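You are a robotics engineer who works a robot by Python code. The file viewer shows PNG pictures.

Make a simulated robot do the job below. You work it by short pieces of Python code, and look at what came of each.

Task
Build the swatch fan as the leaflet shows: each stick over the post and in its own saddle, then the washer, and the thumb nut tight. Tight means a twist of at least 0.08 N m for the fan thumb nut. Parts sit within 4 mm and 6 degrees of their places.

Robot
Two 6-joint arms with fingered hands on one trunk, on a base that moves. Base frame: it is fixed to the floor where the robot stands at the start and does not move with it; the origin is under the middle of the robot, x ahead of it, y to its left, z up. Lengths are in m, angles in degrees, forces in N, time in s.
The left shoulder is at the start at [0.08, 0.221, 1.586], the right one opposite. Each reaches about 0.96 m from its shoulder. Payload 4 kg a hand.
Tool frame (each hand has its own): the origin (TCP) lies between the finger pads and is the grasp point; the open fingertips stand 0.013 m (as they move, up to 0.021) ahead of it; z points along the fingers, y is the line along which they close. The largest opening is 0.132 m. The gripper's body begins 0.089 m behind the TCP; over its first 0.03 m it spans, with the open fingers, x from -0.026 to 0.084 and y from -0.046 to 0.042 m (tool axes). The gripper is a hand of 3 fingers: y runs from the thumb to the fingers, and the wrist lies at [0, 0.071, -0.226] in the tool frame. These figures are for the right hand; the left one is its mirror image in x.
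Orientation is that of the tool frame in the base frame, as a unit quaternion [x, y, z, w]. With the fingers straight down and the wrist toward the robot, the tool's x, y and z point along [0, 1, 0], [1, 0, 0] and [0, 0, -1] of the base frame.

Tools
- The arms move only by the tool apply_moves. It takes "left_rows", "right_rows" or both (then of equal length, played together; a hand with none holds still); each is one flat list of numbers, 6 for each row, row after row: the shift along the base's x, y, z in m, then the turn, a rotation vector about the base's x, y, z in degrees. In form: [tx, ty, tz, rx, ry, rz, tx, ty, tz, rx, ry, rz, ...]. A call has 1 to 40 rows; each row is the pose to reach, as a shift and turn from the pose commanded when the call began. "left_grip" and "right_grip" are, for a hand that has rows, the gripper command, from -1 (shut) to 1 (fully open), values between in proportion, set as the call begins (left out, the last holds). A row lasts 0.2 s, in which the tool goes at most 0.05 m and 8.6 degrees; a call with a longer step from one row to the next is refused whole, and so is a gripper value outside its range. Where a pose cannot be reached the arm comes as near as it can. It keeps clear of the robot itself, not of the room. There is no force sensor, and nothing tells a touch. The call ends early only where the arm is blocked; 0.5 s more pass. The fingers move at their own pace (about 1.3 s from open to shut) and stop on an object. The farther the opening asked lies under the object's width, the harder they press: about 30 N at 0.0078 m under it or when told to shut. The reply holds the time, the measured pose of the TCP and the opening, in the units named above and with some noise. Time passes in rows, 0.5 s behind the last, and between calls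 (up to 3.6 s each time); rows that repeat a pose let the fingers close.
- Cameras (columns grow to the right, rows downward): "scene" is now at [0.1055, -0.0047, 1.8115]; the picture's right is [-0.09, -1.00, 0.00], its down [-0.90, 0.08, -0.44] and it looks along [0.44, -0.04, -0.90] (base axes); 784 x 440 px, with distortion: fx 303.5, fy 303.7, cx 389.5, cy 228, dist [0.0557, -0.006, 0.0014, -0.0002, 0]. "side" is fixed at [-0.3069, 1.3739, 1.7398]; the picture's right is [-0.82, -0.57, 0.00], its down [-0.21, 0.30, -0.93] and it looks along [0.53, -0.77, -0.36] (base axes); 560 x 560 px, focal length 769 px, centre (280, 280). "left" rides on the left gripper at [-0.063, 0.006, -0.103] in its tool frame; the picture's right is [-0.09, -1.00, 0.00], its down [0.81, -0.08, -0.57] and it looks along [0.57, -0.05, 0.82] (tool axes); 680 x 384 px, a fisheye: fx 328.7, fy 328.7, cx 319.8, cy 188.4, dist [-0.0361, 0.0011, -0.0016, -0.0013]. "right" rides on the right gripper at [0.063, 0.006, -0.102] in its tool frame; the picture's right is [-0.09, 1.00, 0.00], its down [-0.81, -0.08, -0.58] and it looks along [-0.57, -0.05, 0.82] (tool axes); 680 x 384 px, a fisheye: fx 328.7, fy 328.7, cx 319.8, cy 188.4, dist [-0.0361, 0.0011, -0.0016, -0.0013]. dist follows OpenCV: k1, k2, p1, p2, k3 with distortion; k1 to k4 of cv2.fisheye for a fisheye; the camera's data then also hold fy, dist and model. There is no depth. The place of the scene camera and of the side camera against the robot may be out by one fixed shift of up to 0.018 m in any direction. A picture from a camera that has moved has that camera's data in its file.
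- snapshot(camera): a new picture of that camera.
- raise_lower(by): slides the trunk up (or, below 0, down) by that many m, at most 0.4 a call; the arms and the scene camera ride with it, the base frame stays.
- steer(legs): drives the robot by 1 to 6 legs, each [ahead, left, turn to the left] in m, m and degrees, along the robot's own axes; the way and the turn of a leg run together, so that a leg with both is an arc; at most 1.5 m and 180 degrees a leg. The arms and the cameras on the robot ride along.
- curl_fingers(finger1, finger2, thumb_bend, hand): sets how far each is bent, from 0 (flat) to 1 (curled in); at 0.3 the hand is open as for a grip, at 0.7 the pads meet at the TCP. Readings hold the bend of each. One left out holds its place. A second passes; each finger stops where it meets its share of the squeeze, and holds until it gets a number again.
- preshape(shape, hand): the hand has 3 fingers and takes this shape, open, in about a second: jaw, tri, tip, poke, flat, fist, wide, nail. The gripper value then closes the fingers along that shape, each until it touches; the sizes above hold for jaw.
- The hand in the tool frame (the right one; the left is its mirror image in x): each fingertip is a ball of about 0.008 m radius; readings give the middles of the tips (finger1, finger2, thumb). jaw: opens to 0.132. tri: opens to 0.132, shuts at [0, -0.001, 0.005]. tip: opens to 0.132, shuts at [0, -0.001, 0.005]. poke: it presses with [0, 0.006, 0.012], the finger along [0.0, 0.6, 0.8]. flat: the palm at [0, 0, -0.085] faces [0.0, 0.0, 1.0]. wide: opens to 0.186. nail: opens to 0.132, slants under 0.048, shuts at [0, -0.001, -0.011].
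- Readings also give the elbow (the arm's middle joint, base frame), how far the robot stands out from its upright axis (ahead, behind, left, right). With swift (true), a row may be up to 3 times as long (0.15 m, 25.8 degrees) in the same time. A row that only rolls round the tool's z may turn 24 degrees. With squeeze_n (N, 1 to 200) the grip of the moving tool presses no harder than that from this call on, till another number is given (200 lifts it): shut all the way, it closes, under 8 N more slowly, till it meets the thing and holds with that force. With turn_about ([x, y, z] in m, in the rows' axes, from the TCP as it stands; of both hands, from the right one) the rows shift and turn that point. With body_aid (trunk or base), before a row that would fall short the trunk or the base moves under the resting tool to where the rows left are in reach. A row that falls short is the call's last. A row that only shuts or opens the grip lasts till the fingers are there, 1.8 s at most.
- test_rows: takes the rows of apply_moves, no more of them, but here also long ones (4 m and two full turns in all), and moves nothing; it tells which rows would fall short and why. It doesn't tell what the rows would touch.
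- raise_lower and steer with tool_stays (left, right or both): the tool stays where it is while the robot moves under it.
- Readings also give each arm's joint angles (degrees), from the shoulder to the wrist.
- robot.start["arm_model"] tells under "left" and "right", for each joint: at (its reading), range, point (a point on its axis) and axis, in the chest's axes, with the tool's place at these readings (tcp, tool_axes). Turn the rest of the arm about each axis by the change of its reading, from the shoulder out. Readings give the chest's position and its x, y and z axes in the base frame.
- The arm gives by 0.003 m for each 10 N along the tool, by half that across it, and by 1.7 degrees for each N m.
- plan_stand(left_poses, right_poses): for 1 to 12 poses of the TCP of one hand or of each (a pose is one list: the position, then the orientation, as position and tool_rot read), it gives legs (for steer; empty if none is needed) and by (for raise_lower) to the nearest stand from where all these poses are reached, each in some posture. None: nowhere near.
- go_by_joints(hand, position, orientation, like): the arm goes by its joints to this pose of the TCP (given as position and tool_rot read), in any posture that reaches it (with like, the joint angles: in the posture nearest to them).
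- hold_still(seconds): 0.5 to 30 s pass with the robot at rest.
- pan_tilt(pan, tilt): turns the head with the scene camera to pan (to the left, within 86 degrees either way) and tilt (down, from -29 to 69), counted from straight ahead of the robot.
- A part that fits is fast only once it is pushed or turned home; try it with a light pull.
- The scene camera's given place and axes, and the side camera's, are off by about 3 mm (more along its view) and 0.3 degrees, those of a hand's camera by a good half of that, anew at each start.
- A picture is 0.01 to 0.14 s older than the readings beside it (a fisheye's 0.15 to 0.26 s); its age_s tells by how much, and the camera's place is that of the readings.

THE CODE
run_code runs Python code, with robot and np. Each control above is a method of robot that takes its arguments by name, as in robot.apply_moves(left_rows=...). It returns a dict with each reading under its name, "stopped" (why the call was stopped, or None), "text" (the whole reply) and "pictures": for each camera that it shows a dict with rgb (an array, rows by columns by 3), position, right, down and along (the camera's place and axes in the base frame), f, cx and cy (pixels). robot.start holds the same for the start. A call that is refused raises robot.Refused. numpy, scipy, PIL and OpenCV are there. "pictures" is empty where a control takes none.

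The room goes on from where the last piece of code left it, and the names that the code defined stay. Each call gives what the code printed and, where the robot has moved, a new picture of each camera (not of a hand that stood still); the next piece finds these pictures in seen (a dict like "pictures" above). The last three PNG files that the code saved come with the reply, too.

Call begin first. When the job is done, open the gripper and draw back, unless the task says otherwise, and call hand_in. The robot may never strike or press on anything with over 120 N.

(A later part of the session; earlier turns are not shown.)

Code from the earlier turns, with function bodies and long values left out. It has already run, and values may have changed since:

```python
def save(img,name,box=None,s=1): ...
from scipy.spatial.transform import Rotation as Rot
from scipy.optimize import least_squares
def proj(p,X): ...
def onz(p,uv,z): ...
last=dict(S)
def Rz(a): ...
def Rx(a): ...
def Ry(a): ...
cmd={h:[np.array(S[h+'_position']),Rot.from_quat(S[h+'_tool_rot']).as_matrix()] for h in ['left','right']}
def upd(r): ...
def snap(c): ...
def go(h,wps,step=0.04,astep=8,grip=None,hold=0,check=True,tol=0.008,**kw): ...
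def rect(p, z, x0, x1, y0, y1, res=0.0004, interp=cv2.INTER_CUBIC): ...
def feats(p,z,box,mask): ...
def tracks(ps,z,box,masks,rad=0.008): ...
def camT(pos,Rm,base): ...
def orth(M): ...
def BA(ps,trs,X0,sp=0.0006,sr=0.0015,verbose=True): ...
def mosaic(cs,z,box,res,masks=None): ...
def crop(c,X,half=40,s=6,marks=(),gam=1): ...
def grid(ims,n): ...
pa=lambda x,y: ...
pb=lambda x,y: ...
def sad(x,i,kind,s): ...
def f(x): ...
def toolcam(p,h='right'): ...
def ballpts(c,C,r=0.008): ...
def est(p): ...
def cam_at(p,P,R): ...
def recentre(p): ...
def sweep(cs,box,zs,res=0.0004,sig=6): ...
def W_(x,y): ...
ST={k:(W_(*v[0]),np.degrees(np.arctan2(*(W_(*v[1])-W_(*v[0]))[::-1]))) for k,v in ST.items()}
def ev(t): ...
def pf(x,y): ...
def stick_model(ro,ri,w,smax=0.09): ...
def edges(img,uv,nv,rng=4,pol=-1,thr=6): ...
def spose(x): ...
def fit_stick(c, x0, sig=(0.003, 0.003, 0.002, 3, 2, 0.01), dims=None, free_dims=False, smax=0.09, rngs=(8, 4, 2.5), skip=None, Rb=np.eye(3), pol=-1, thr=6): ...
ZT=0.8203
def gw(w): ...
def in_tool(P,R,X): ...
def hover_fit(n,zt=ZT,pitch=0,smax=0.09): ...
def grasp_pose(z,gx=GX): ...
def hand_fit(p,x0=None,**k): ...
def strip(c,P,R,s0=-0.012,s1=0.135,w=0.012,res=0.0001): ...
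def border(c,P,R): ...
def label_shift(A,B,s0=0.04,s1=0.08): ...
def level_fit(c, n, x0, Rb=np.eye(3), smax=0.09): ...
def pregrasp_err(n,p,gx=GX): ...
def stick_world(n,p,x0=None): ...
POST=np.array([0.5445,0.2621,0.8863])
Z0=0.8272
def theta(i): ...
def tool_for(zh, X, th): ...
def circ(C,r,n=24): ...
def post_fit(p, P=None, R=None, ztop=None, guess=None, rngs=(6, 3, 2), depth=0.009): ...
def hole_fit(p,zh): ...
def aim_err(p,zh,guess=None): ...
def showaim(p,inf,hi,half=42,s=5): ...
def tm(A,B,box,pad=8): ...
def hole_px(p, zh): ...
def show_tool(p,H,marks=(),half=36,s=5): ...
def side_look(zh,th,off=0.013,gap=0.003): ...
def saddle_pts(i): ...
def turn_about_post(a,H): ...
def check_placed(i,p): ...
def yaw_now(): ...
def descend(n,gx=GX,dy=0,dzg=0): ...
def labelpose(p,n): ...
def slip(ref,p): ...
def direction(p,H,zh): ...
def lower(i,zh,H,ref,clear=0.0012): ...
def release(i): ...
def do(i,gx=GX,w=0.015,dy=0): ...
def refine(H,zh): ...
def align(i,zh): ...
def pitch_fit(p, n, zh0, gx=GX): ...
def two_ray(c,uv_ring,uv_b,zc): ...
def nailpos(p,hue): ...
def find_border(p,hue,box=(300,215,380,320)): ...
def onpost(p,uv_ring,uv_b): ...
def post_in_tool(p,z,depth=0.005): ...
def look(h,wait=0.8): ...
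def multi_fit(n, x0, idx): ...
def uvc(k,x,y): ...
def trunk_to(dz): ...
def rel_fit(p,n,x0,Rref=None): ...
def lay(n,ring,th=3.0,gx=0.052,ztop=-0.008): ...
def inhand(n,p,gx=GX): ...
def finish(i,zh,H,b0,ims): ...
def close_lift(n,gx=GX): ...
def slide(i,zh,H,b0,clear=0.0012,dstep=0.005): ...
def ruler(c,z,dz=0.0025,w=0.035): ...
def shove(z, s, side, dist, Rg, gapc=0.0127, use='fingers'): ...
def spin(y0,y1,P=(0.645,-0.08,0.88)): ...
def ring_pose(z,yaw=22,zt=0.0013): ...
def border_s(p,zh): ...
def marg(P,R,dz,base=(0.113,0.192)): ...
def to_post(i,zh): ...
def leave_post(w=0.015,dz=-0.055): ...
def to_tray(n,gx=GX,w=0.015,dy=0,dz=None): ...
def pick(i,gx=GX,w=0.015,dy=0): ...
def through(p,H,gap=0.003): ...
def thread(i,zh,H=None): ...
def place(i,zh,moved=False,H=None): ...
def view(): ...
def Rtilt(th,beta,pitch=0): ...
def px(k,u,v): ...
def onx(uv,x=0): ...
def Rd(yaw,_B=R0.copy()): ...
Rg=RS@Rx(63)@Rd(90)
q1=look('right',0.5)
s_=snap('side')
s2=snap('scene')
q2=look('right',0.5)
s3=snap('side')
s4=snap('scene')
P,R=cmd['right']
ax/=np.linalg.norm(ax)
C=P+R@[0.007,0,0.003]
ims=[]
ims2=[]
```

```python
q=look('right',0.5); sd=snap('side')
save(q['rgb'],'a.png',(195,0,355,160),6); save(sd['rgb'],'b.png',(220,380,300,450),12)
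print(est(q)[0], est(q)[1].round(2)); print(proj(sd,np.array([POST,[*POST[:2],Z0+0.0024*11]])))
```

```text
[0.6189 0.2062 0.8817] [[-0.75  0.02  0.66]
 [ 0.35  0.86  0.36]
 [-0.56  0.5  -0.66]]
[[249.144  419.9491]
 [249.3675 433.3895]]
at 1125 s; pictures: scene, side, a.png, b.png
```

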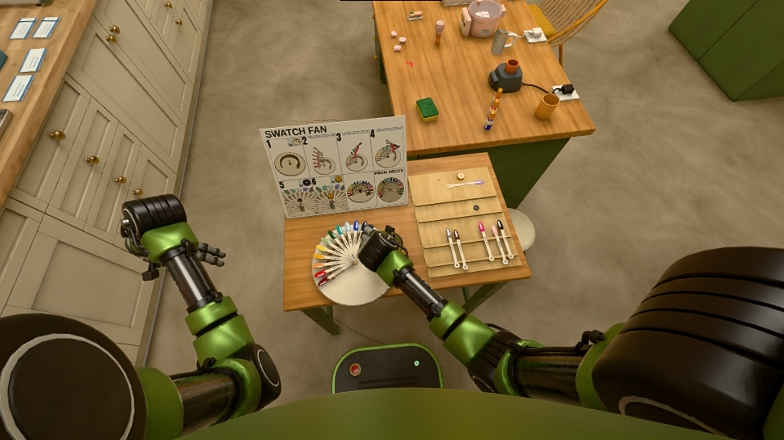

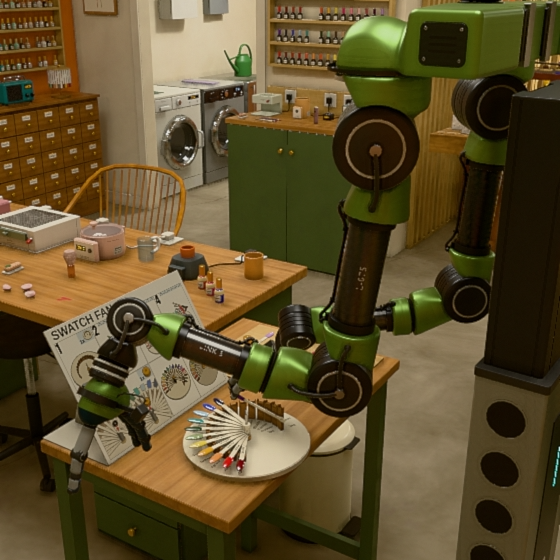

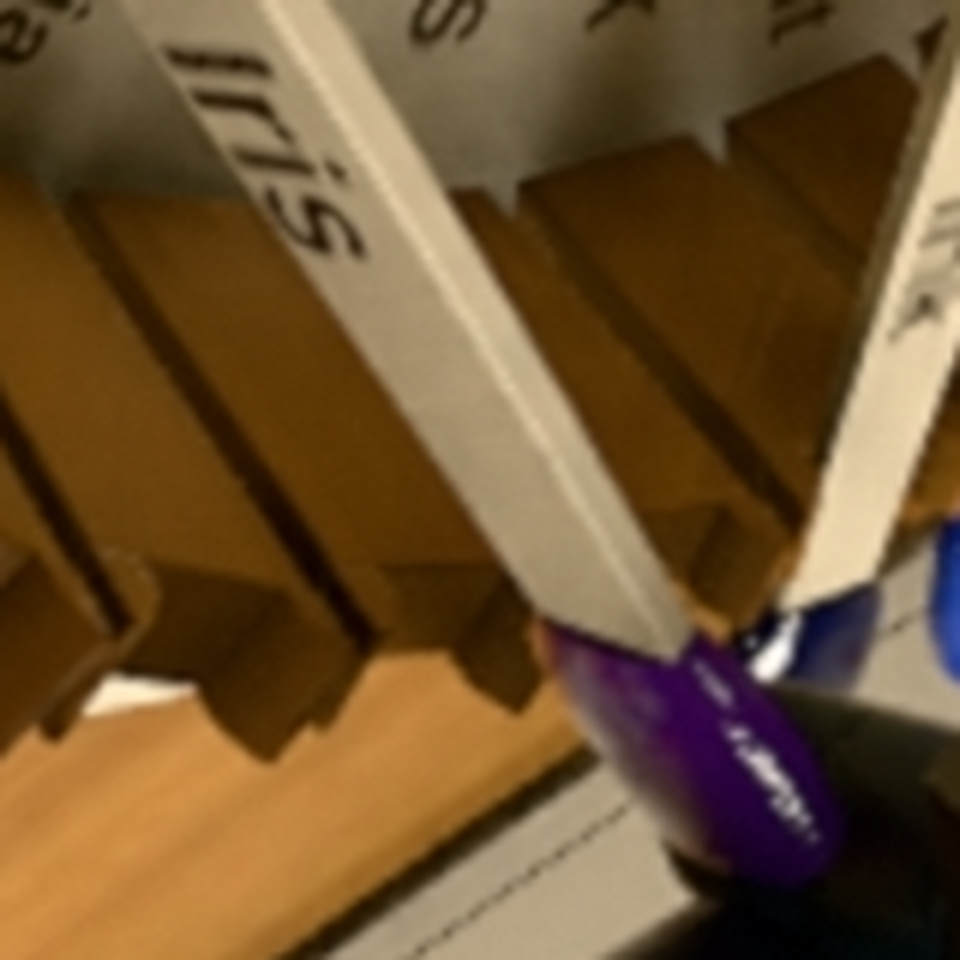

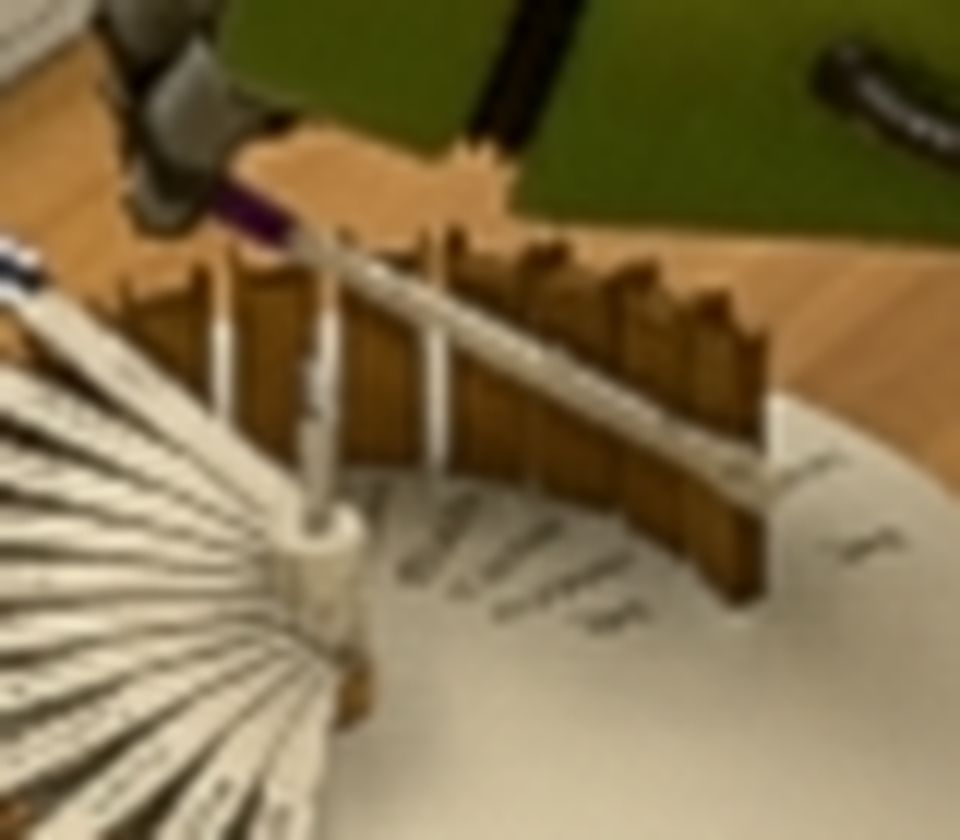

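```python
c=cam_at(q,*est(q)); hp=lambda u,v:np.array([195+u/6-0.5,v/6-0.5]); sp=lambda u,v:np.array([220+u/12-0.5,380+v/12-0.5])
off=sp(318,522)-proj(sd,np.r_[POST[:2],Z0+0.0024*11])[0]
def res(y):
    P_,R_=spose(np.r_[y[:3]/1000,y[3:]]); W=lambda *m:P_+R_@np.array(m)/1000; r=[]
    for m,uv in (((94,-4.5,0),(535,615)),((94,4.5,0),(675,660)),((94,4.5,-2.4),(697,630)),((54.2,0,0),(220,60)),((66.2,0,0),(325,258))):
        r+=list((proj(c,W(*m))[0]-hp(*uv))/0.8)
    for t,n_,uv in ((-4.5,0,(120,0)),(4.5,0,(262,0)),(4.5,-2.4,(322,0))):
        a_,b_=proj(c,np.array([W(45,t,n_),W(60,t,n_)])); d=(b_-a_)/np.linalg.norm(b_-a_); e=hp(*uv)-a_; r.append((d[0]*e[1]-d[1]*e[0])/0.6)
    for m,uv in (((94,0,-1.2),(295,240)),((0,0,-1.2),(742,478))): r+=list((proj(sd,W(*m))[0]+off-sp(*uv))/0.8)
    return np.array(r)
rr=least_squares(res,[505,200,845,3,-20,35]); print(rr.x.round(1),rr.fun.round(1))
Ps,Rs=spose(np.r_[rr.x[:3]/1000,rr.x[3:]]); Pe,Re=est(q); Pst=Re.T@(Ps-Pe); Rst=Re.T@Rs; print(Pst*1000,Rst.round(2)); print('tip in tool',(Pst+Rst@[0.13,0,0])*1000,'s=112',(Pst+Rst@[0.112,0,0])*1000)
print('tool axes in stick frame',Rst.T.round(2), 'TCP in stick', -Rst.T@Pst*1000)
```

```text
[498.  199.  845.9   5.2 -15.2  65.3] [-0.   0.1 -1.6  0.7 -0.7 -0.7 -0.9 -2.   5.9  0.1 -1.6 -1.3  0.5  0.7 -0.3 -0.7  0.9]
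[108.3606 -26.8269 -58.9308] [[-0.84 -0.15 -0.52]
 [ 0.23  0.78 -0.59]
 [ 0.49 -0.61 -0.62]]
tip in tool [-0.6532  2.9562  5.326 ] s=112 [14.441  -1.1677 -3.5711]
tool axes in stick frame [[-0.84  0.23  0.49]
 [-0.15  0.78 -0.61]
 [-0.52 -0.59 -0.62]] TCP in stick [126.1424   0.8754   4.6781]
at 1125 s; pictures: none, as the robot has not moved
```

```python
recentre(q); P,R=cmd['right']
def hand_for(ring,th,pitch,roll):
    Rw=Rz(th)@Ry(pitch)@Rx(roll); Rh=Rw@Rst.T; return np.array(ring)-Rh@Pst,Rh
_,R1=hand_for([0,0,0],4,-2,48); P1=P+[0,0.004,0.012]; print('ring',P1+R1@Pst)
Pl,Rl=hand_for([0.496,-0.012,0.8235],3,-1.5,42); print(Pl,[round(marg(a_,b_,dz)) for a_,b_ in ((P1,R1),(Pl,Rl),([0.62,0.1,0.89],R1)) for dz in (-0.07,-0.04)])
go('right',[(P+[0,0.005,0.002],R),(P1,R1)],step=0.003,astep=2); q3=look('right',0.5); sd=snap('side')
save(np.hstack([v['rgb'][0:200,170:400] for v in (q,q3)]),'a.png',None,2.6); save(sd['rgb'],'b.png',(200,360,310,460),7)
```

```text
ring [0.493  0.2043 0.8855]
[ 0.6219 -0.0079  0.8309] [18, 22, 39, 43, 25, 29]
at 1129 s; pictures: scene, right, side, a.png, b.png
```

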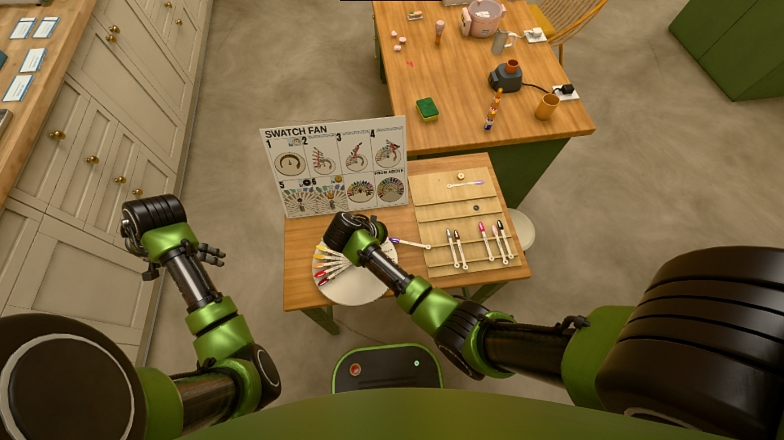

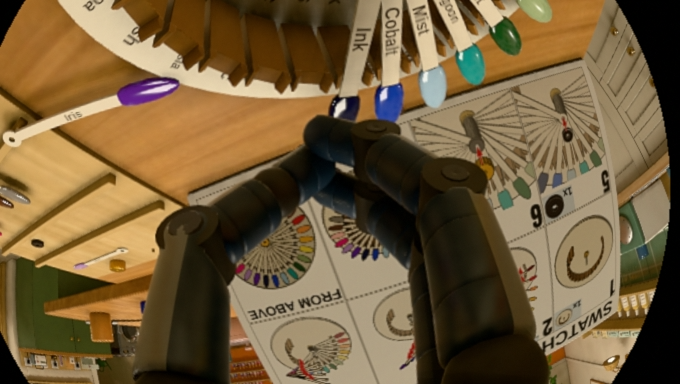

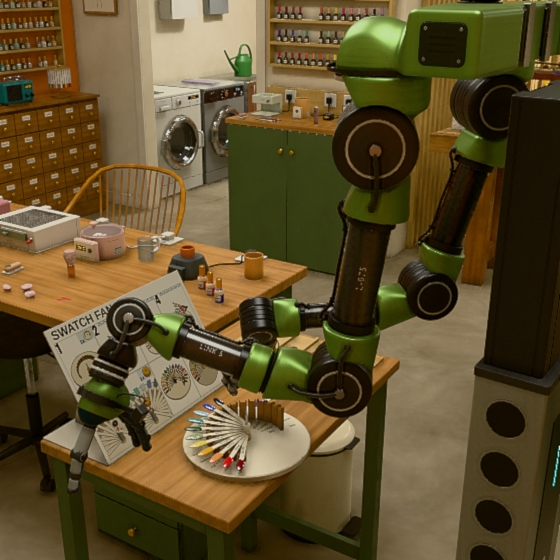

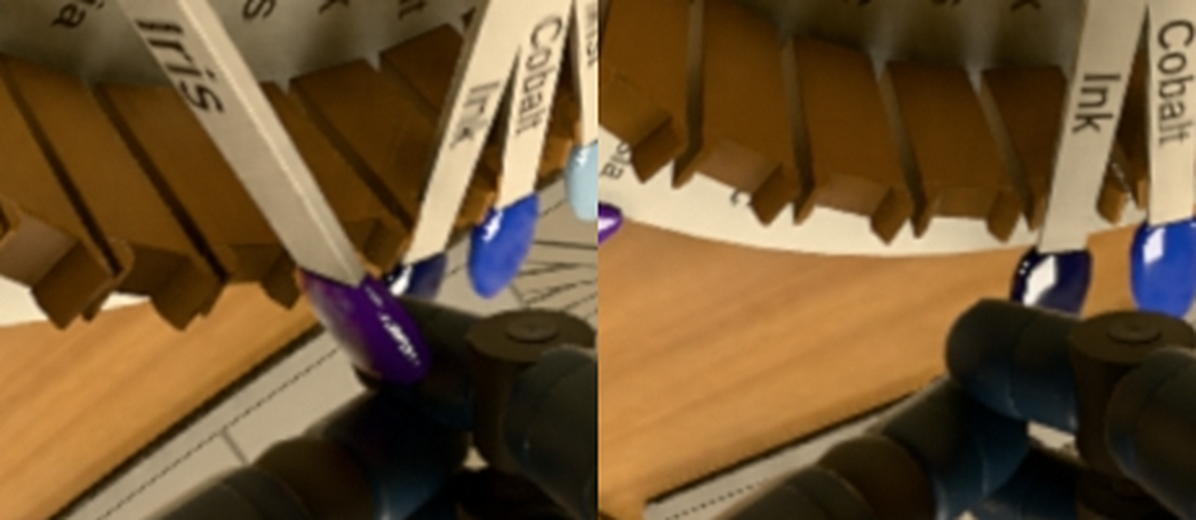

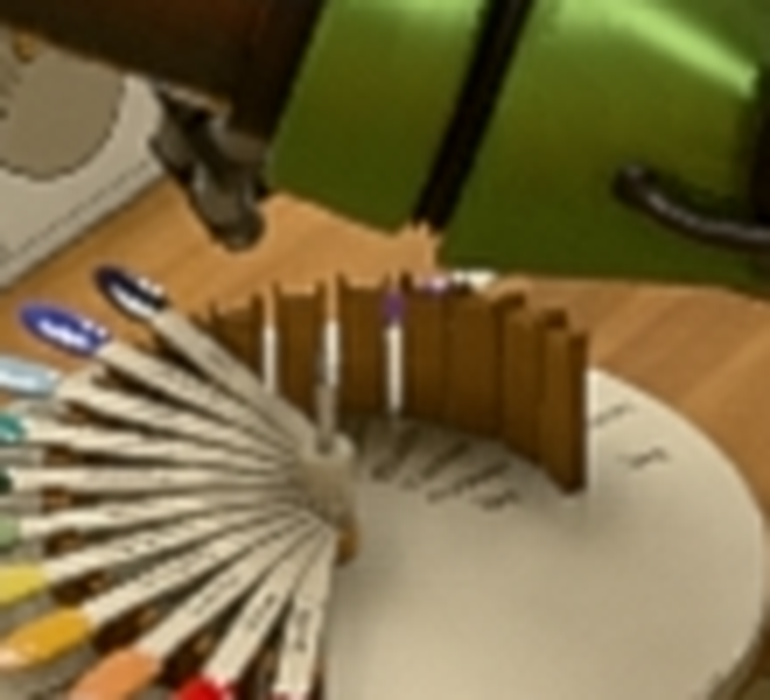

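```python
save(snap('scene')['rgb'],'b.png',(370,205,470,285),8)
recentre(q3); P,R=cmd['right']
go('right',[(P+[0,0,0.01],R),([0.60,0.13,0.90],Rd(110))],step=0.015,astep=6,grip=gw(0.03))
for ps in (130,150,160,170,175): print(ps,[round(marg([0.58,0.07,z_],Rd(ps),-0.07)) for z_ in (0.822,0.86,0.9)])
go('right',[([0.585,0.075,0.885],Rd(150))],step=0.015,astep=6)
p=look('right'); save(p['rgb'],'a.png',None,1.7)
```

```text
130 [42, 37, 32]
150 [56, 50, 45]
160 [46, 42, 38]
170 [33, 29, 26]
175 [25, 22, 20]
at 1137 s; pictures: scene, right, side, b.png, a.png
```

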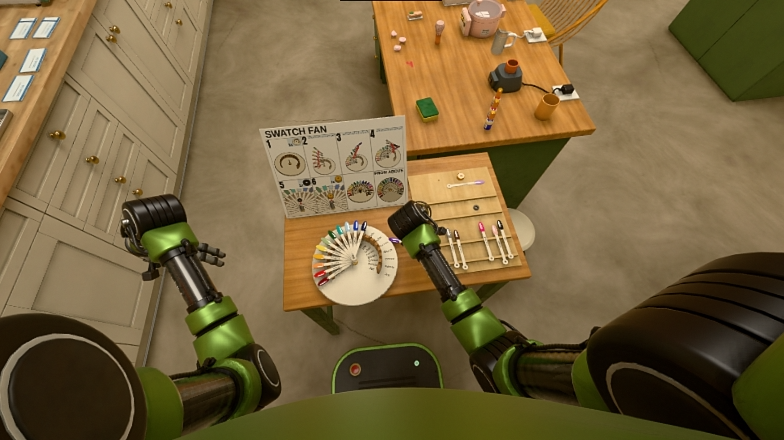

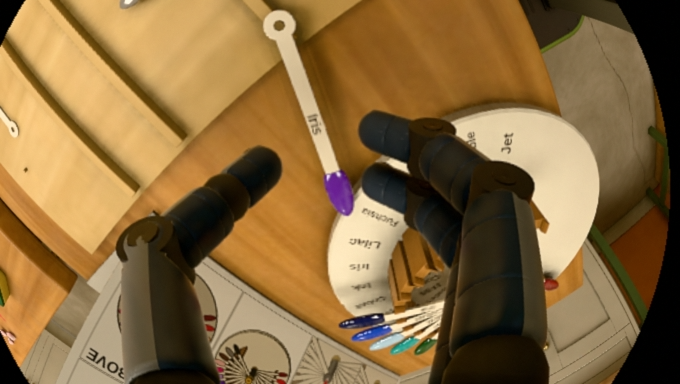

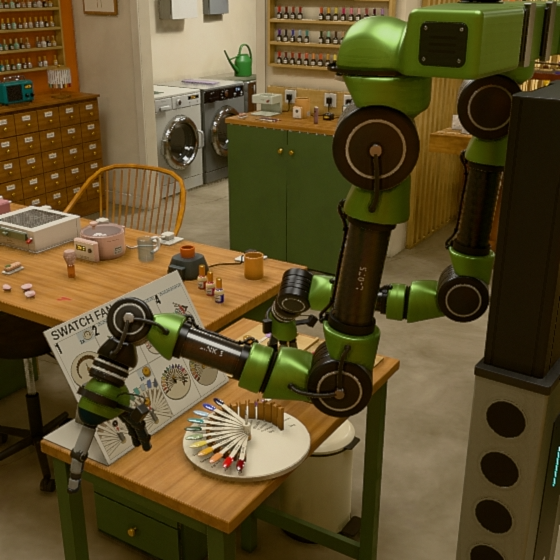

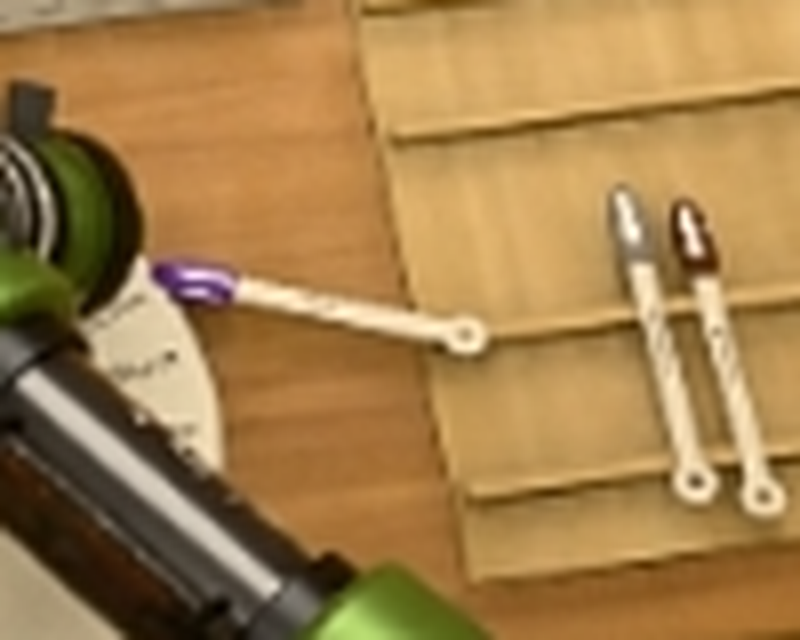

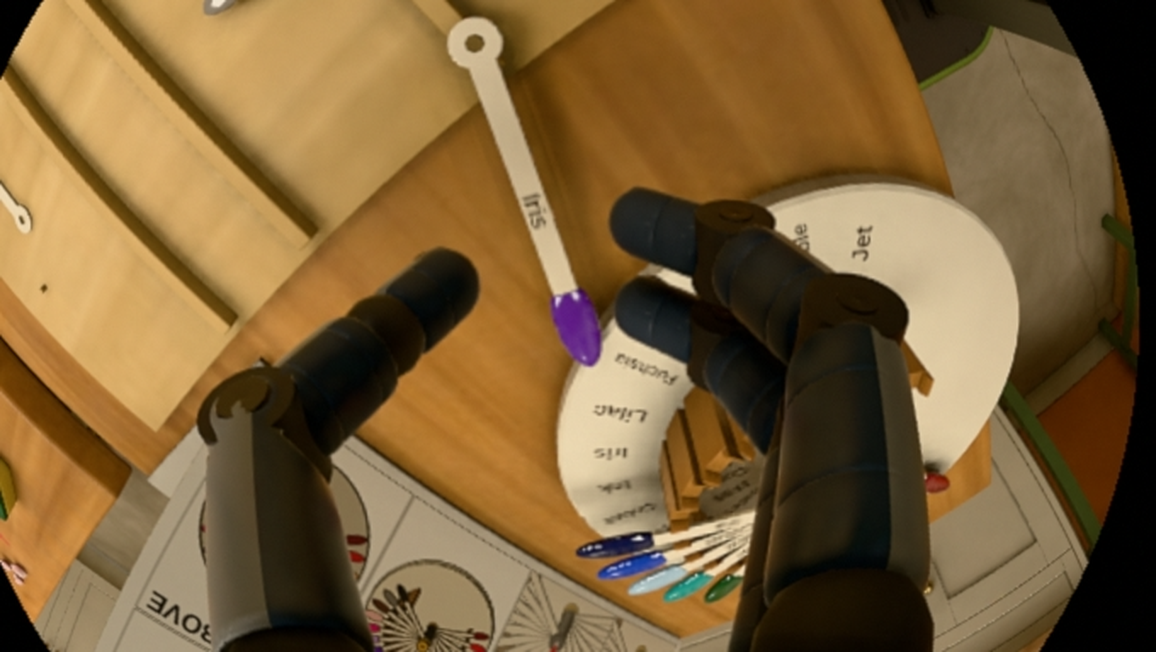

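```python
c=cam_at(p,*est(p)); r0=onz(c,(475/1.7,42/1.7),ZT)[0]; t0=onz(c,(570/1.7,293/1.7),ZT)[0]
zI=stick_world('Iris',p,[*r0,np.degrees(np.arctan2(*(t0-r0)[1::-1])),0,0]); ST['Iris']=(zI[:2],zI[3])
go('right',[([0.58,0.0,0.885],Rd(110))]); n='Fuchsia'; gx=0.040
to_tray(n,gx,0.015,0,dz=-0.055); p=descend(n,gx); zh,inf=inhand(n,p,gx)
save(p['rgb'],'a.png',(200,0,480,330),2.2)
```

```text
Iris world [575.1004  24.6975 820.1637] [72.22 -0.  ] [35, 24, 106] 0.1 0.93
trunk -0.055 [-0.4 -0.1  1.7]
Fuchsia world [ 518.6429 -168.8207  820.8304] [2.95 0.  ] [33, 24, 106] 0.23 0.84
Fuchsia world [ 518.6189 -168.2365  821.0393] [3. 0.] [30, 24, 104] 0.32 0.79
  corr [-0.42 -0.4  -1.03]
Fuchsia world [ 518.4925 -167.7019  821.0379] [3.05 0.  ] [31, 21, 105] 0.29 0.78
  corr [-0.16  0.2  -0.59]
Fuchsia world [ 517.9619 -167.9036  821.1506] [3.02 0.  ] [33, 23, 102] 0.28 0.79
  corr [0.09 0.14 0.14]
in hand [39.93 -0.49  0.88] 0.19 [33, 23, 102] 0.79 w 0.0149 border 93.7
at 1149 s; pictures: scene, right, left, side, a.png
```

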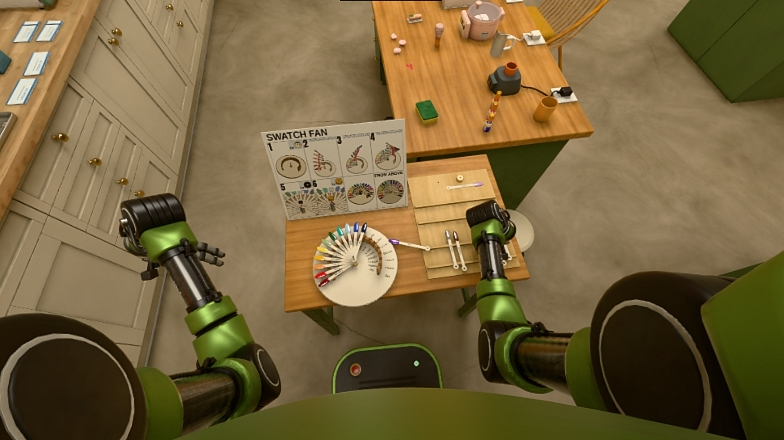

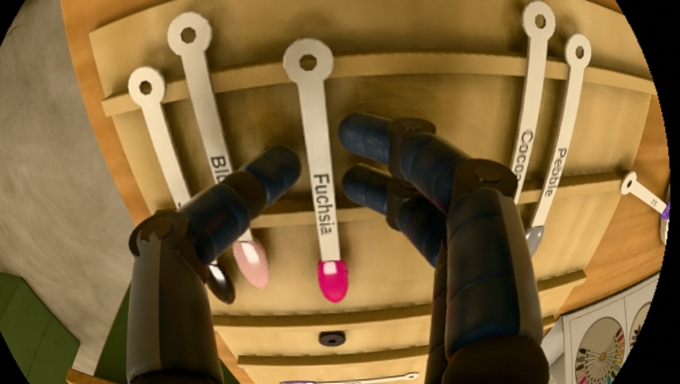

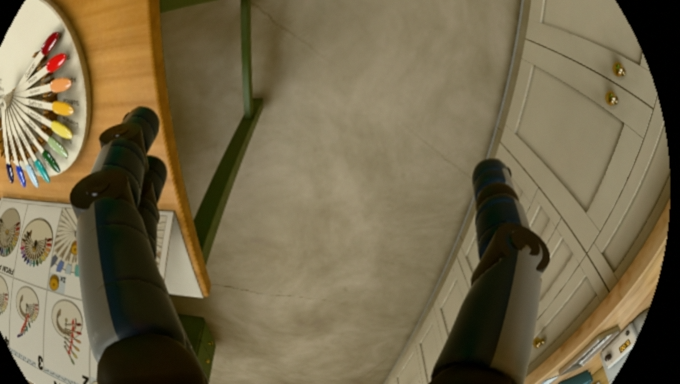

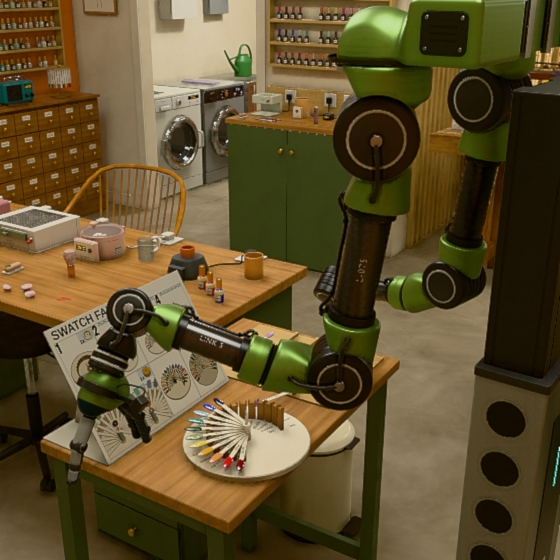

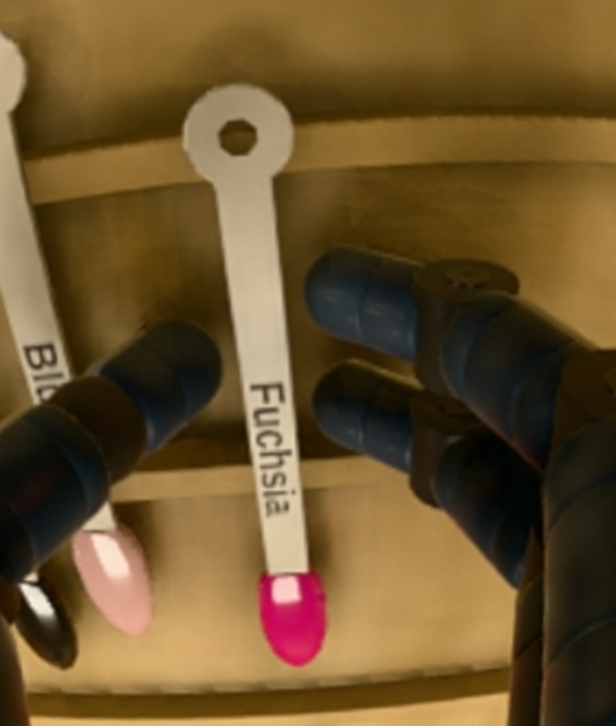

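```python
go('right',[tuple(cmd['right'])],grip=gw(0.0065),squeeze_n=12,hold=6); p=look('right',0.5); zh,inf=inhand(n,p,gx); print(p['tips'].tolist())
go('right',[(cmd['right'][0]+[0,0,0.003],cmd['right'][1])],step=0.0015)
for k in range(8):
    go('right',[(cmd['right'][0]+[-0.001,0.001,0],cmd['right'][1])]); p=look('right',0.7); zh,inf=inhand(n,p,gx)
print(p['tips'].tolist())
save(p['rgb'],'a.png',(200,0,480,330),2.2)
```

```text
in hand [40.02  0.84  0.21] -1.0 [29, 22, 84] 0.71 w 0.0096 border 93.9
[[0.0122, 0.011, 0.0039], [-0.0124, 0.0115, 0.0037], [-0.0001, -0.0099, 0.0022]]
in hand [40.26  0.74 -0.27] -0.84 [25, 24, 84] 0.67 w 0.0095 border 94.4
in hand [40.24  0.73 -0.26] -0.83 [28, 23, 84] 0.67 w 0.0095 border 94.4
in hand [40.25  0.74 -0.26] -0.95 [24, 24, 84] 0.68 w 0.0095 border 94.4
in hand [40.1   0.13  0.04] -0.62 [32, 24, 85] 0.7 w 0.0095 border 94.1
in hand [40.1   0.12  0.04] -0.62 [34, 24, 85] 0.7 w 0.0095 border 94.1
in hand [40.1   0.12  0.04] -0.62 [31, 23, 85] 0.7 w 0.0095 border 94.1
in hand [40.1   0.12  0.03] -0.61 [33, 24, 84] 0.7 w 0.0094 border 94.1
in hand [40.03  0.08  0.21] -0.49 [32, 23, 83] 0.71 w 0.0094 border 94.0
[[0.0115, 0.0103, 0.004], [-0.012, 0.0097, 0.0044], [-0.0001, -0.0101, 0.0037]]
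at 1163 s; pictures: scene, right, side, a.png
```

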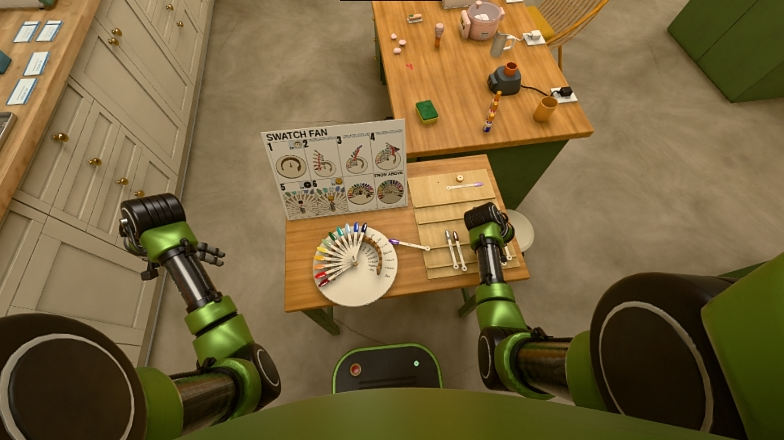

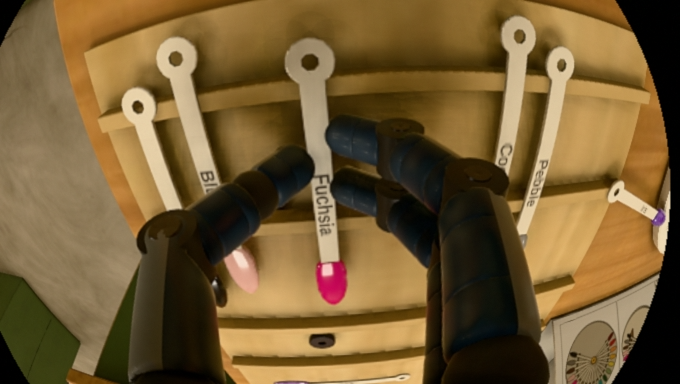

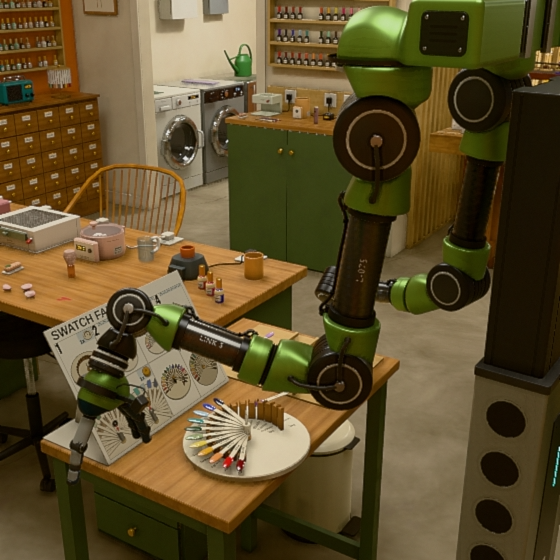

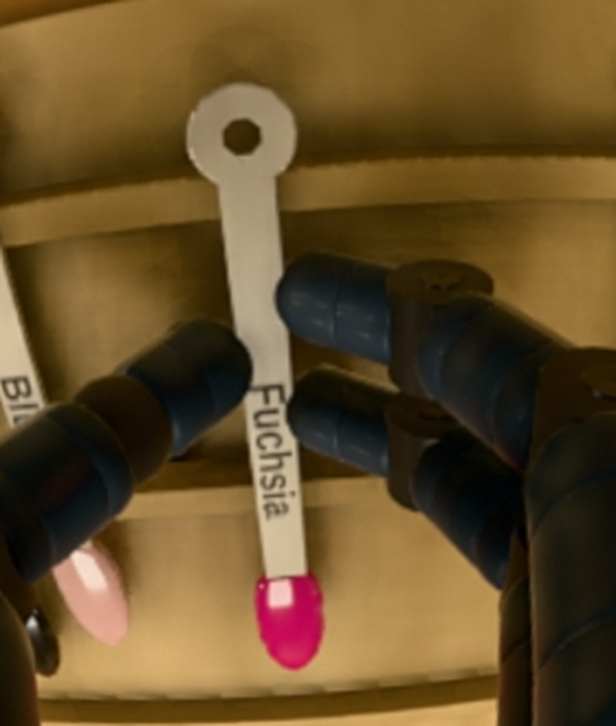

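```python
recentre(p); P,R=cmd['right']; print(P)
go('right',[([0.5485,-0.150,P[2]],R),([0.5485,-0.150,0.8218],R)],step=0.003)
go('right',[tuple(cmd['right'])],grip=gw(0.015),hold=4,squeeze_n=30)
p=look('right',0.5); z=stick_world(n,p,[0.5085,-0.153,ZT,2.5,0,0]); ST[n]=(z[:2],z[3]); print(last['right_bend'],p['tips'].tolist())
def curl(b,b2=None,bt=None):
    upd(robot.curl_fingers(finger1=float(b),finger2=float(b if b2 is None else b2),thumb_bend=float(b if bt is None else bt),hand='right'))
    print('  curl',b,last['right_bend'],last['right_gripper_width'],(np.array(last['right_fingertips'])*1000).round(1).tolist())
curl(0.655); curl(0.665)
p=look('right',0.5); zh,inf=inhand(n,p,gx); save(p['rgb'],'a.png',(200,0,480,330),2.2)
```

```text
[ 0.5504 -0.1581  0.8249]
Fuchsia world [ 508.2843 -151.3182  820.968 ] [2.41 0.  ] [32, 23, 104] 0.29 0.79
[0.66, 0.65, 0.65] [[0.012, 0.0144, 0.005], [-0.0122, 0.0155, 0.0057], [0.0012, -0.016, 0.0036]]
  curl 0.655 [0.65, 0.65, 0.65] 0.0198 [[12.5, 15.8, 5.4], [-12.2, 15.5, 5.7], [0.0, -16.7, 3.7]]
  curl 0.665 [0.66, 0.66, 0.66] 0.0173 [[12.0, 14.9, 5.1], [-11.8, 14.3, 5.4], [0.2, -15.8, 3.7]]
in hand [39.95  0.11  0.77] -0.44 [33, 24, 102] 0.79 w 0.0173 border 93.7
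at 1169 s; pictures: scene, right, side, a.png
```

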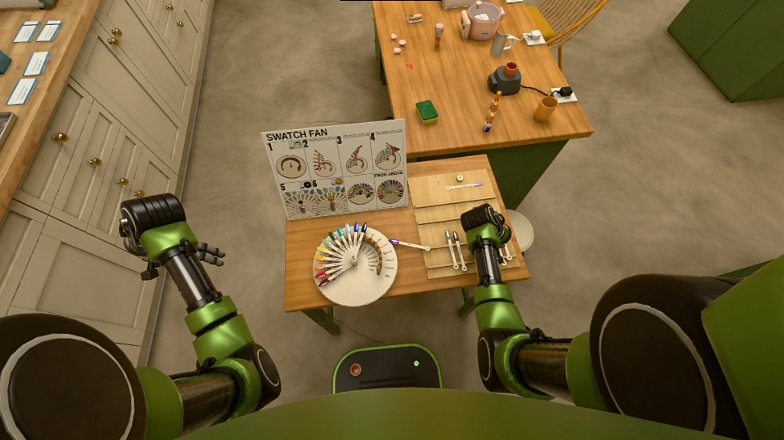

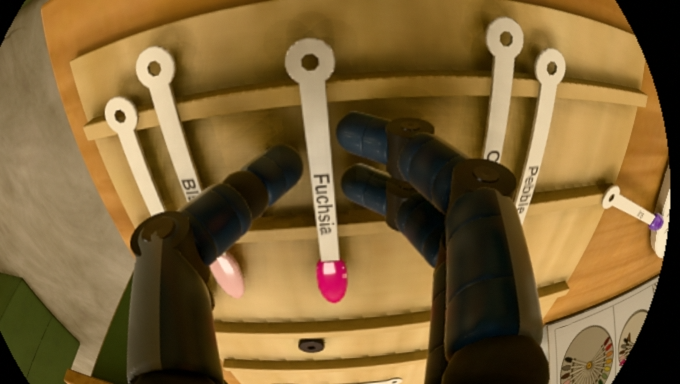

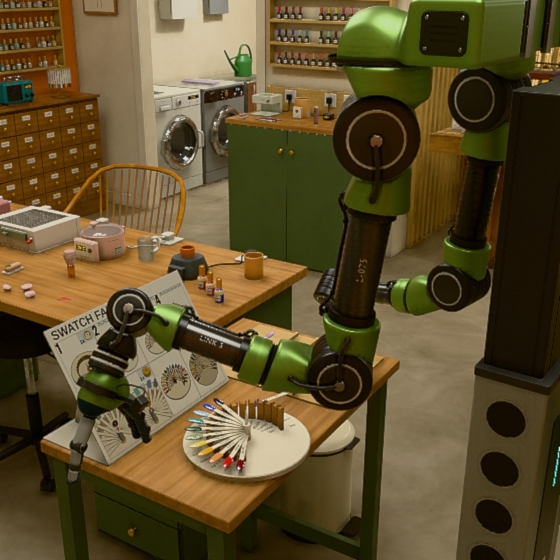

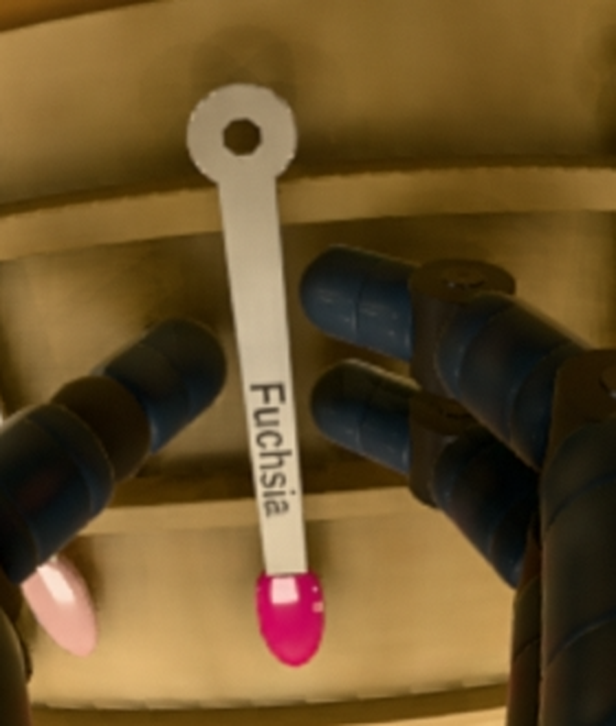

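```python
go('right',[(cmd['right'][0]+[0,0,0.0007],cmd['right'][1])]); p=look('right',0.5); zh,inf=inhand(n,p,gx)
for b in (0.677,0.686,0.693):
    curl(b); p=look('right',0.5); zh,inf=inhand(n,p,gx)
    tips=p['tips']
    if tips[:2,1].mean()-tips[2,1]<0.0228: break
go('right',[(cmd['right'][0]+[0,0,0.003],cmd['right'][1])],step=0.0015)
for k in range(8):
    go('right',[(cmd['right'][0]+[-0.0004,0.001,0],cmd['right'][1])]); p=look('right',0.7); zh,inf=inhand(n,p,gx)
print(p['tips'].tolist())
save(p['rgb'],'a.png',(200,0,480,330),2.2)
```

```text
in hand [39.98  0.12  0.75] -0.44 [32, 24, 104] 0.8 w 0.0173 border 93.7
  curl 0.677 [0.67, 0.67, 0.67] 0.0144 [[12.2, 13.7, 4.9], [-12.6, 12.6, 4.9], [-0.4, -14.2, 3.6]]
in hand [39.89 -0.2   1.3 ] -0.44 [35, 24, 102] 0.81 w 0.0144 border 93.8
  curl 0.686 [0.68, 0.68, 0.68] 0.0111 [[12.1, 10.7, 6.2], [-11.2, 11.0, 5.0], [-0.1, -11.8, 3.9]]
in hand [39.63 -1.65  0.8 ] 1.01 [33, 21, 91] 0.78 w 0.0111 border 93.5
  curl 0.693 [0.68, 0.68, 0.7] 0.0095 [[12.4, 10.8, 6.7], [-12.5, 10.2, 6.8], [0.2, -11.0, 6.1]]
in hand [39.83 -0.15  2.08] -0.39 [35, 24, 84] 0.73 w 0.0095 border 93.7
in hand [39.87 -0.14  2.63] -0.37 [32, 24, 85] 0.73 w 0.0096 border 93.7
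in hand [39.88 -0.15  2.61] -0.36 [31, 24, 86] 0.73 w 0.0096 border 93.7
in hand [39.88 -0.13  2.62] -0.38 [34, 24, 86] 0.73 w 0.0096 border 93.7
in hand [39.87 -0.12  2.63] -0.38 [33, 24, 85] 0.73 w 0.0096 border 93.7
in hand [39.88 -0.14  2.61] -0.37 [32, 24, 85] 0.73 w 0.0096 border 93.7
in hand [39.89 -0.14  2.61] -0.36 [33, 24, 85] 0.73 w 0.0096 border 93.7
in hand [39.87 -0.14  2.63] -0.36 [33, 23, 85] 0.73 w 0.0096 border 93.7
in hand [39.89 -0.14  2.6 ] -0.37 [33, 24, 87] 0.73 w 0.0096 border 93.7
[[0.0124, 0.0108, 0.0067], [-0.0125, 0.0102, 0.0068], [0.0002, -0.011, 0.0061]]
at 1185 s; pictures: scene, right, side, a.png
```

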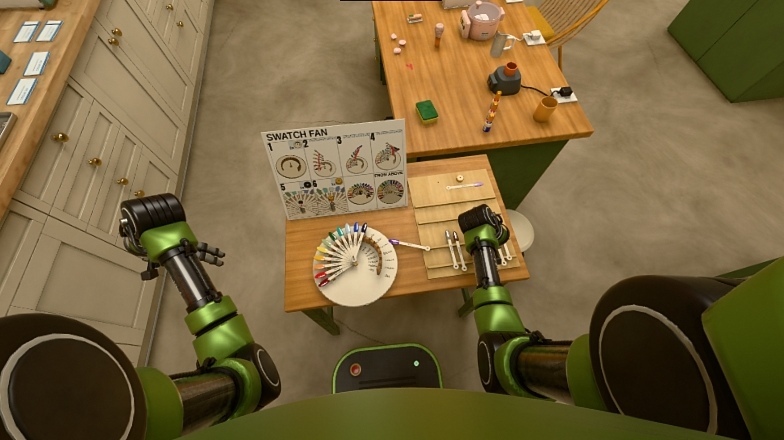

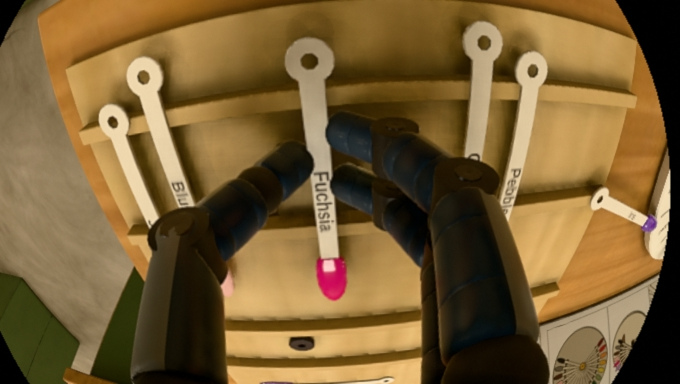

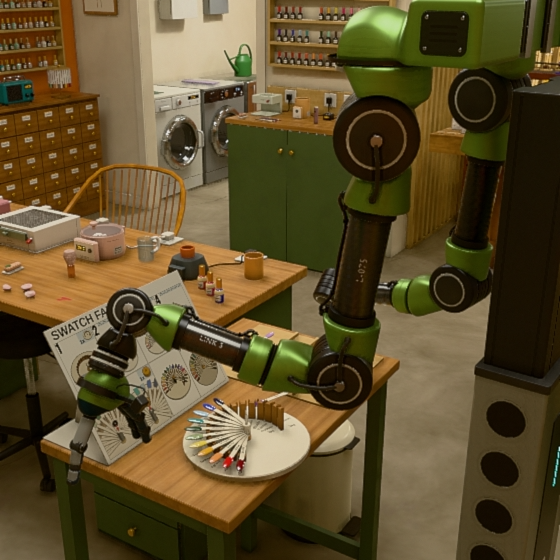

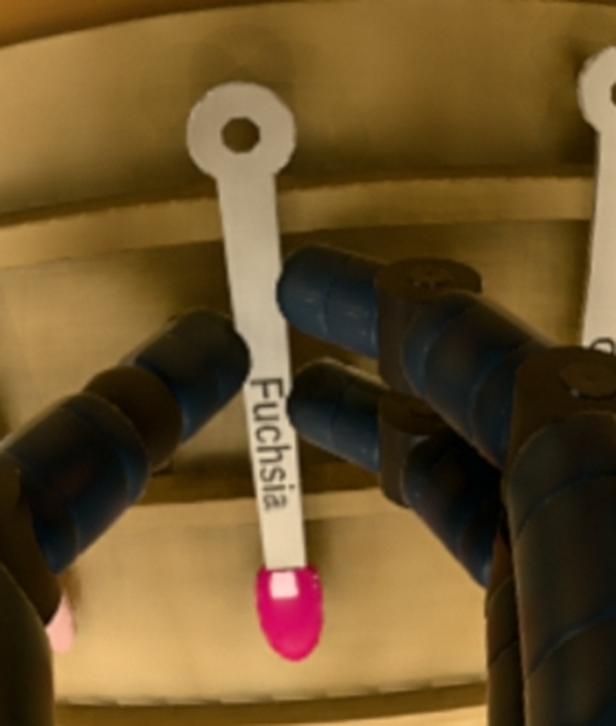

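```python
recentre(p); P,R=cmd['right']
for a_ in (8,-8,0):
    go('right',[(P+[0,a_*0.001,0.003],Rz(a_*0.6)@R)]); p=look('right',3); zh,inf=inhand(n,p,gx)
Pl,Rl=tool_for(zh,[0.504,-0.140,ZT+0.0007],3.0); print(Pl)
recentre(p); go('right',[(Pl+[0,0,0.003],Rl)],step=0.004); recentre(look('right',0.5)); go('right',[(Pl,Rl)],step=0.0015)
curl(0.665); p=look('right',0.5); z=stick_world(n,p,[0.504,-0.140,ZT,3,0,0]); ST[n]=(z[:2],z[3])
go('right',[(cmd['right'][0]+[0,0,0.025],cmd['right'][1])],step=0.006,grip=gw(0.015)); print(last['right_shape'],last['right_gripper_width'],last['right_fingertips'])
```

```text
in hand [39.94 -0.13  2.54] -0.38 [33, 23, 86] 0.73 w 0.0096 border 93.7
in hand [39.87 -0.13  2.65] -0.37 [30, 23, 84] 0.73 w 0.0096 border 93.7
in hand [39.92 -0.13  2.58] -0.37 [31, 23, 86] 0.73 w 0.0096 border 93.7
[ 0.5438 -0.1375  0.8236]
  curl 0.665 [0.66, 0.66, 0.66] 0.0179 [[12.0, 14.3, 6.1], [-12.6, 15.5, 4.2], [0.7, -16.5, 3.7]]
Fuchsia world [ 503.6263 -143.6322  820.1218] [5.34 0.  ] [31, 23, 101] 0.32 0.81
tip 0.0148 [[0.0119, 0.0148, 0.0055], [-0.0126, 0.0155, 0.0042], [-0.0001, -0.0166, 0.0035]]
at 1202 s; pictures: scene, right, side
```

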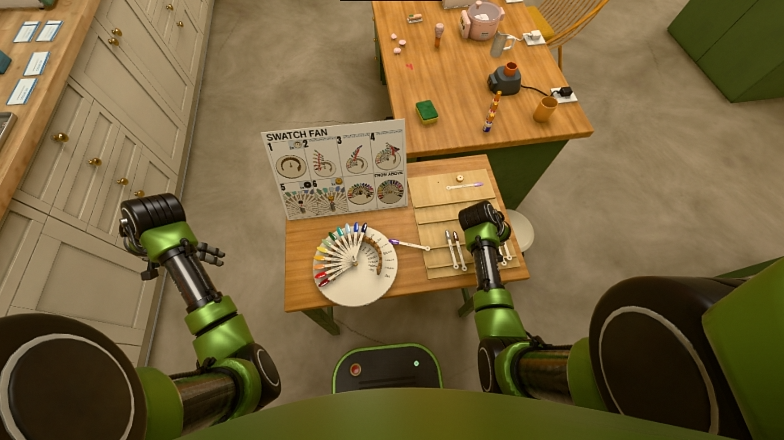

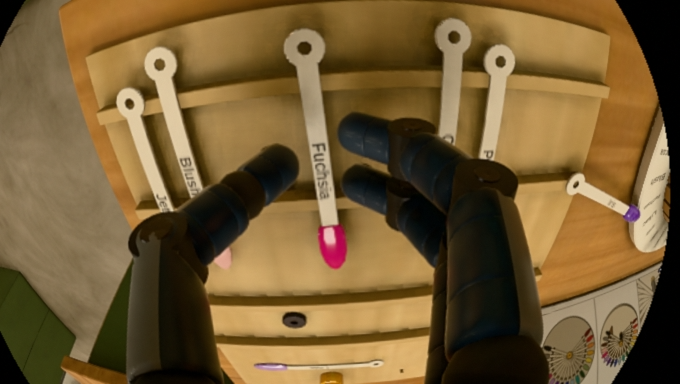

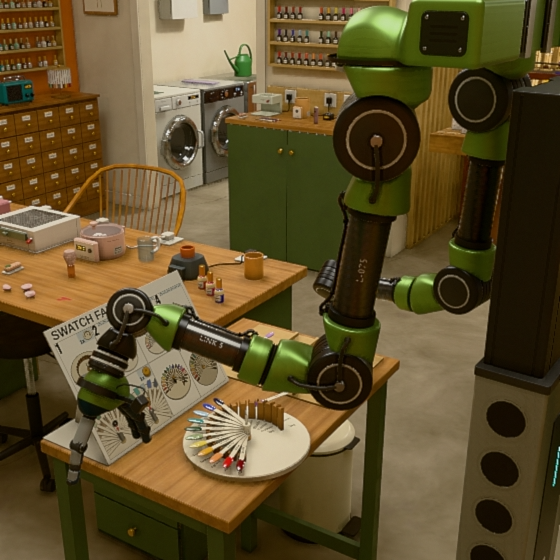

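```python
gx=0.048; ZB=0.0025
def curl(b,b2=None,bt=None,say=True):
    upd(robot.curl_fingers(finger1=float(b),finger2=float(b if b2 is None else b2),thumb_bend=float(b if bt is None else bt),hand='right'))
    if say: print('  curl',b,last['right_gripper_width'],(np.array(last['right_fingertips'])*1000).round(1).tolist())
go('right',[(cmd['right'][0]+[0.008,0,0],cmd['right'][1])],squeeze_n=8)
p=descend(n,gx); zh,inf=inhand(n,p,gx)
curl(0.677); curl(0.686); curl(0.693)
p=look('right',0.5); zh,inf=inhand(n,p,gx)
go('right',[(cmd['right'][0]+[0,0,0.003],cmd['right'][1])],step=0.0015)
for k in range(5):
    go('right',[(cmd['right'][0]+[0,0.001*(-1)**k,0],cmd['right'][1])]); p=look('right',1.5); zh,inf=inhand(n,p,gx)
print(p['tips'].tolist())
go('right',[(cmd['right'][0]-[0,0,0.002],cmd['right'][1])],step=0.0015); p=look('right',0.5); zh,inf=inhand(n,p,gx)
go('right',[tuple(cmd['right'])],grip=gw(0.016),hold=4); p=look('right',0.5); zh,inf=inhand(n,p,gx)
z=stick_world(n,p); ST[n]=(z[:2],z[3])
```

```text
Fuchsia world [ 503.7708 -143.3173  820.9411] [5.34 0.  ] [33, 24, 106] 0.18 0.83
Fuchsia world [ 503.0514 -142.9566  820.8244] [5.35 0.  ] [34, 22, 103] 0.32 0.79
  corr [ 0.28 -0.25 -0.85]
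Fuchsia world [ 504.0647 -143.2848  820.4558] [5.37 0.  ] [31, 23, 105] 0.31 0.79
  corr [ 0.32  0.55 -0.39]
in hand [47.62  0.07  1.76] -0.07 [32, 22, 105] 0.79 w 0.0148 border 93.5
  curl 0.677 0.0149 [[12.3, 13.1, 5.1], [-11.5, 12.7, 4.8], [0.2, -14.5, 4.6]]
  curl 0.686 0.0112 [[12.4, 11.2, 5.7], [-11.7, 11.6, 5.1], [-0.5, -12.9, 3.4]]
  curl 0.693 0.0097 [[12.4, 11.2, 5.7], [-12.1, 10.6, 5.6], [-0.2, -10.9, 5.5]]
in hand [47.54 -0.22  2.03] 0.4 [34, 23, 87] 0.73 w 0.0097 border 93.6
in hand [47.76  0.85  1.84] -0.77 [27, 21, 84] 0.69 w 0.0102 border 94.9
in hand [47.77  0.85  1.83] -0.77 [26, 21, 83] 0.69 w 0.0102 border 94.9
in hand [47.78  0.86  1.82] -0.78 [27, 21, 84] 0.69 w 0.0102 border 94.9
in hand [47.77  0.86  1.83] -0.78 [26, 21, 83] 0.69 w 0.0102 border 94.9
in hand [47.77  0.86  1.83] -0.78 [26, 21, 85] 0.69 w 0.0102 border 94.9
[[0.0116, 0.0112, 0.0066], [-0.0121, 0.0106, 0.0056], [-0.0002, -0.0109, 0.0055]]
in hand [47.57  0.99  2.28] -0.98 [30, 21, 86] 0.72 w 0.0102 border 93.9
in hand [47.59  0.89  2.95] -0.87 [33, 23, 104] 0.79 w 0.0156 border 93.5
Fuchsia world [ 504.7938 -141.887   820.7694] [4.61 0.  ] [31, 23, 104] 0.3 0.79
at 1225 s; pictures: scene, right, side
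```

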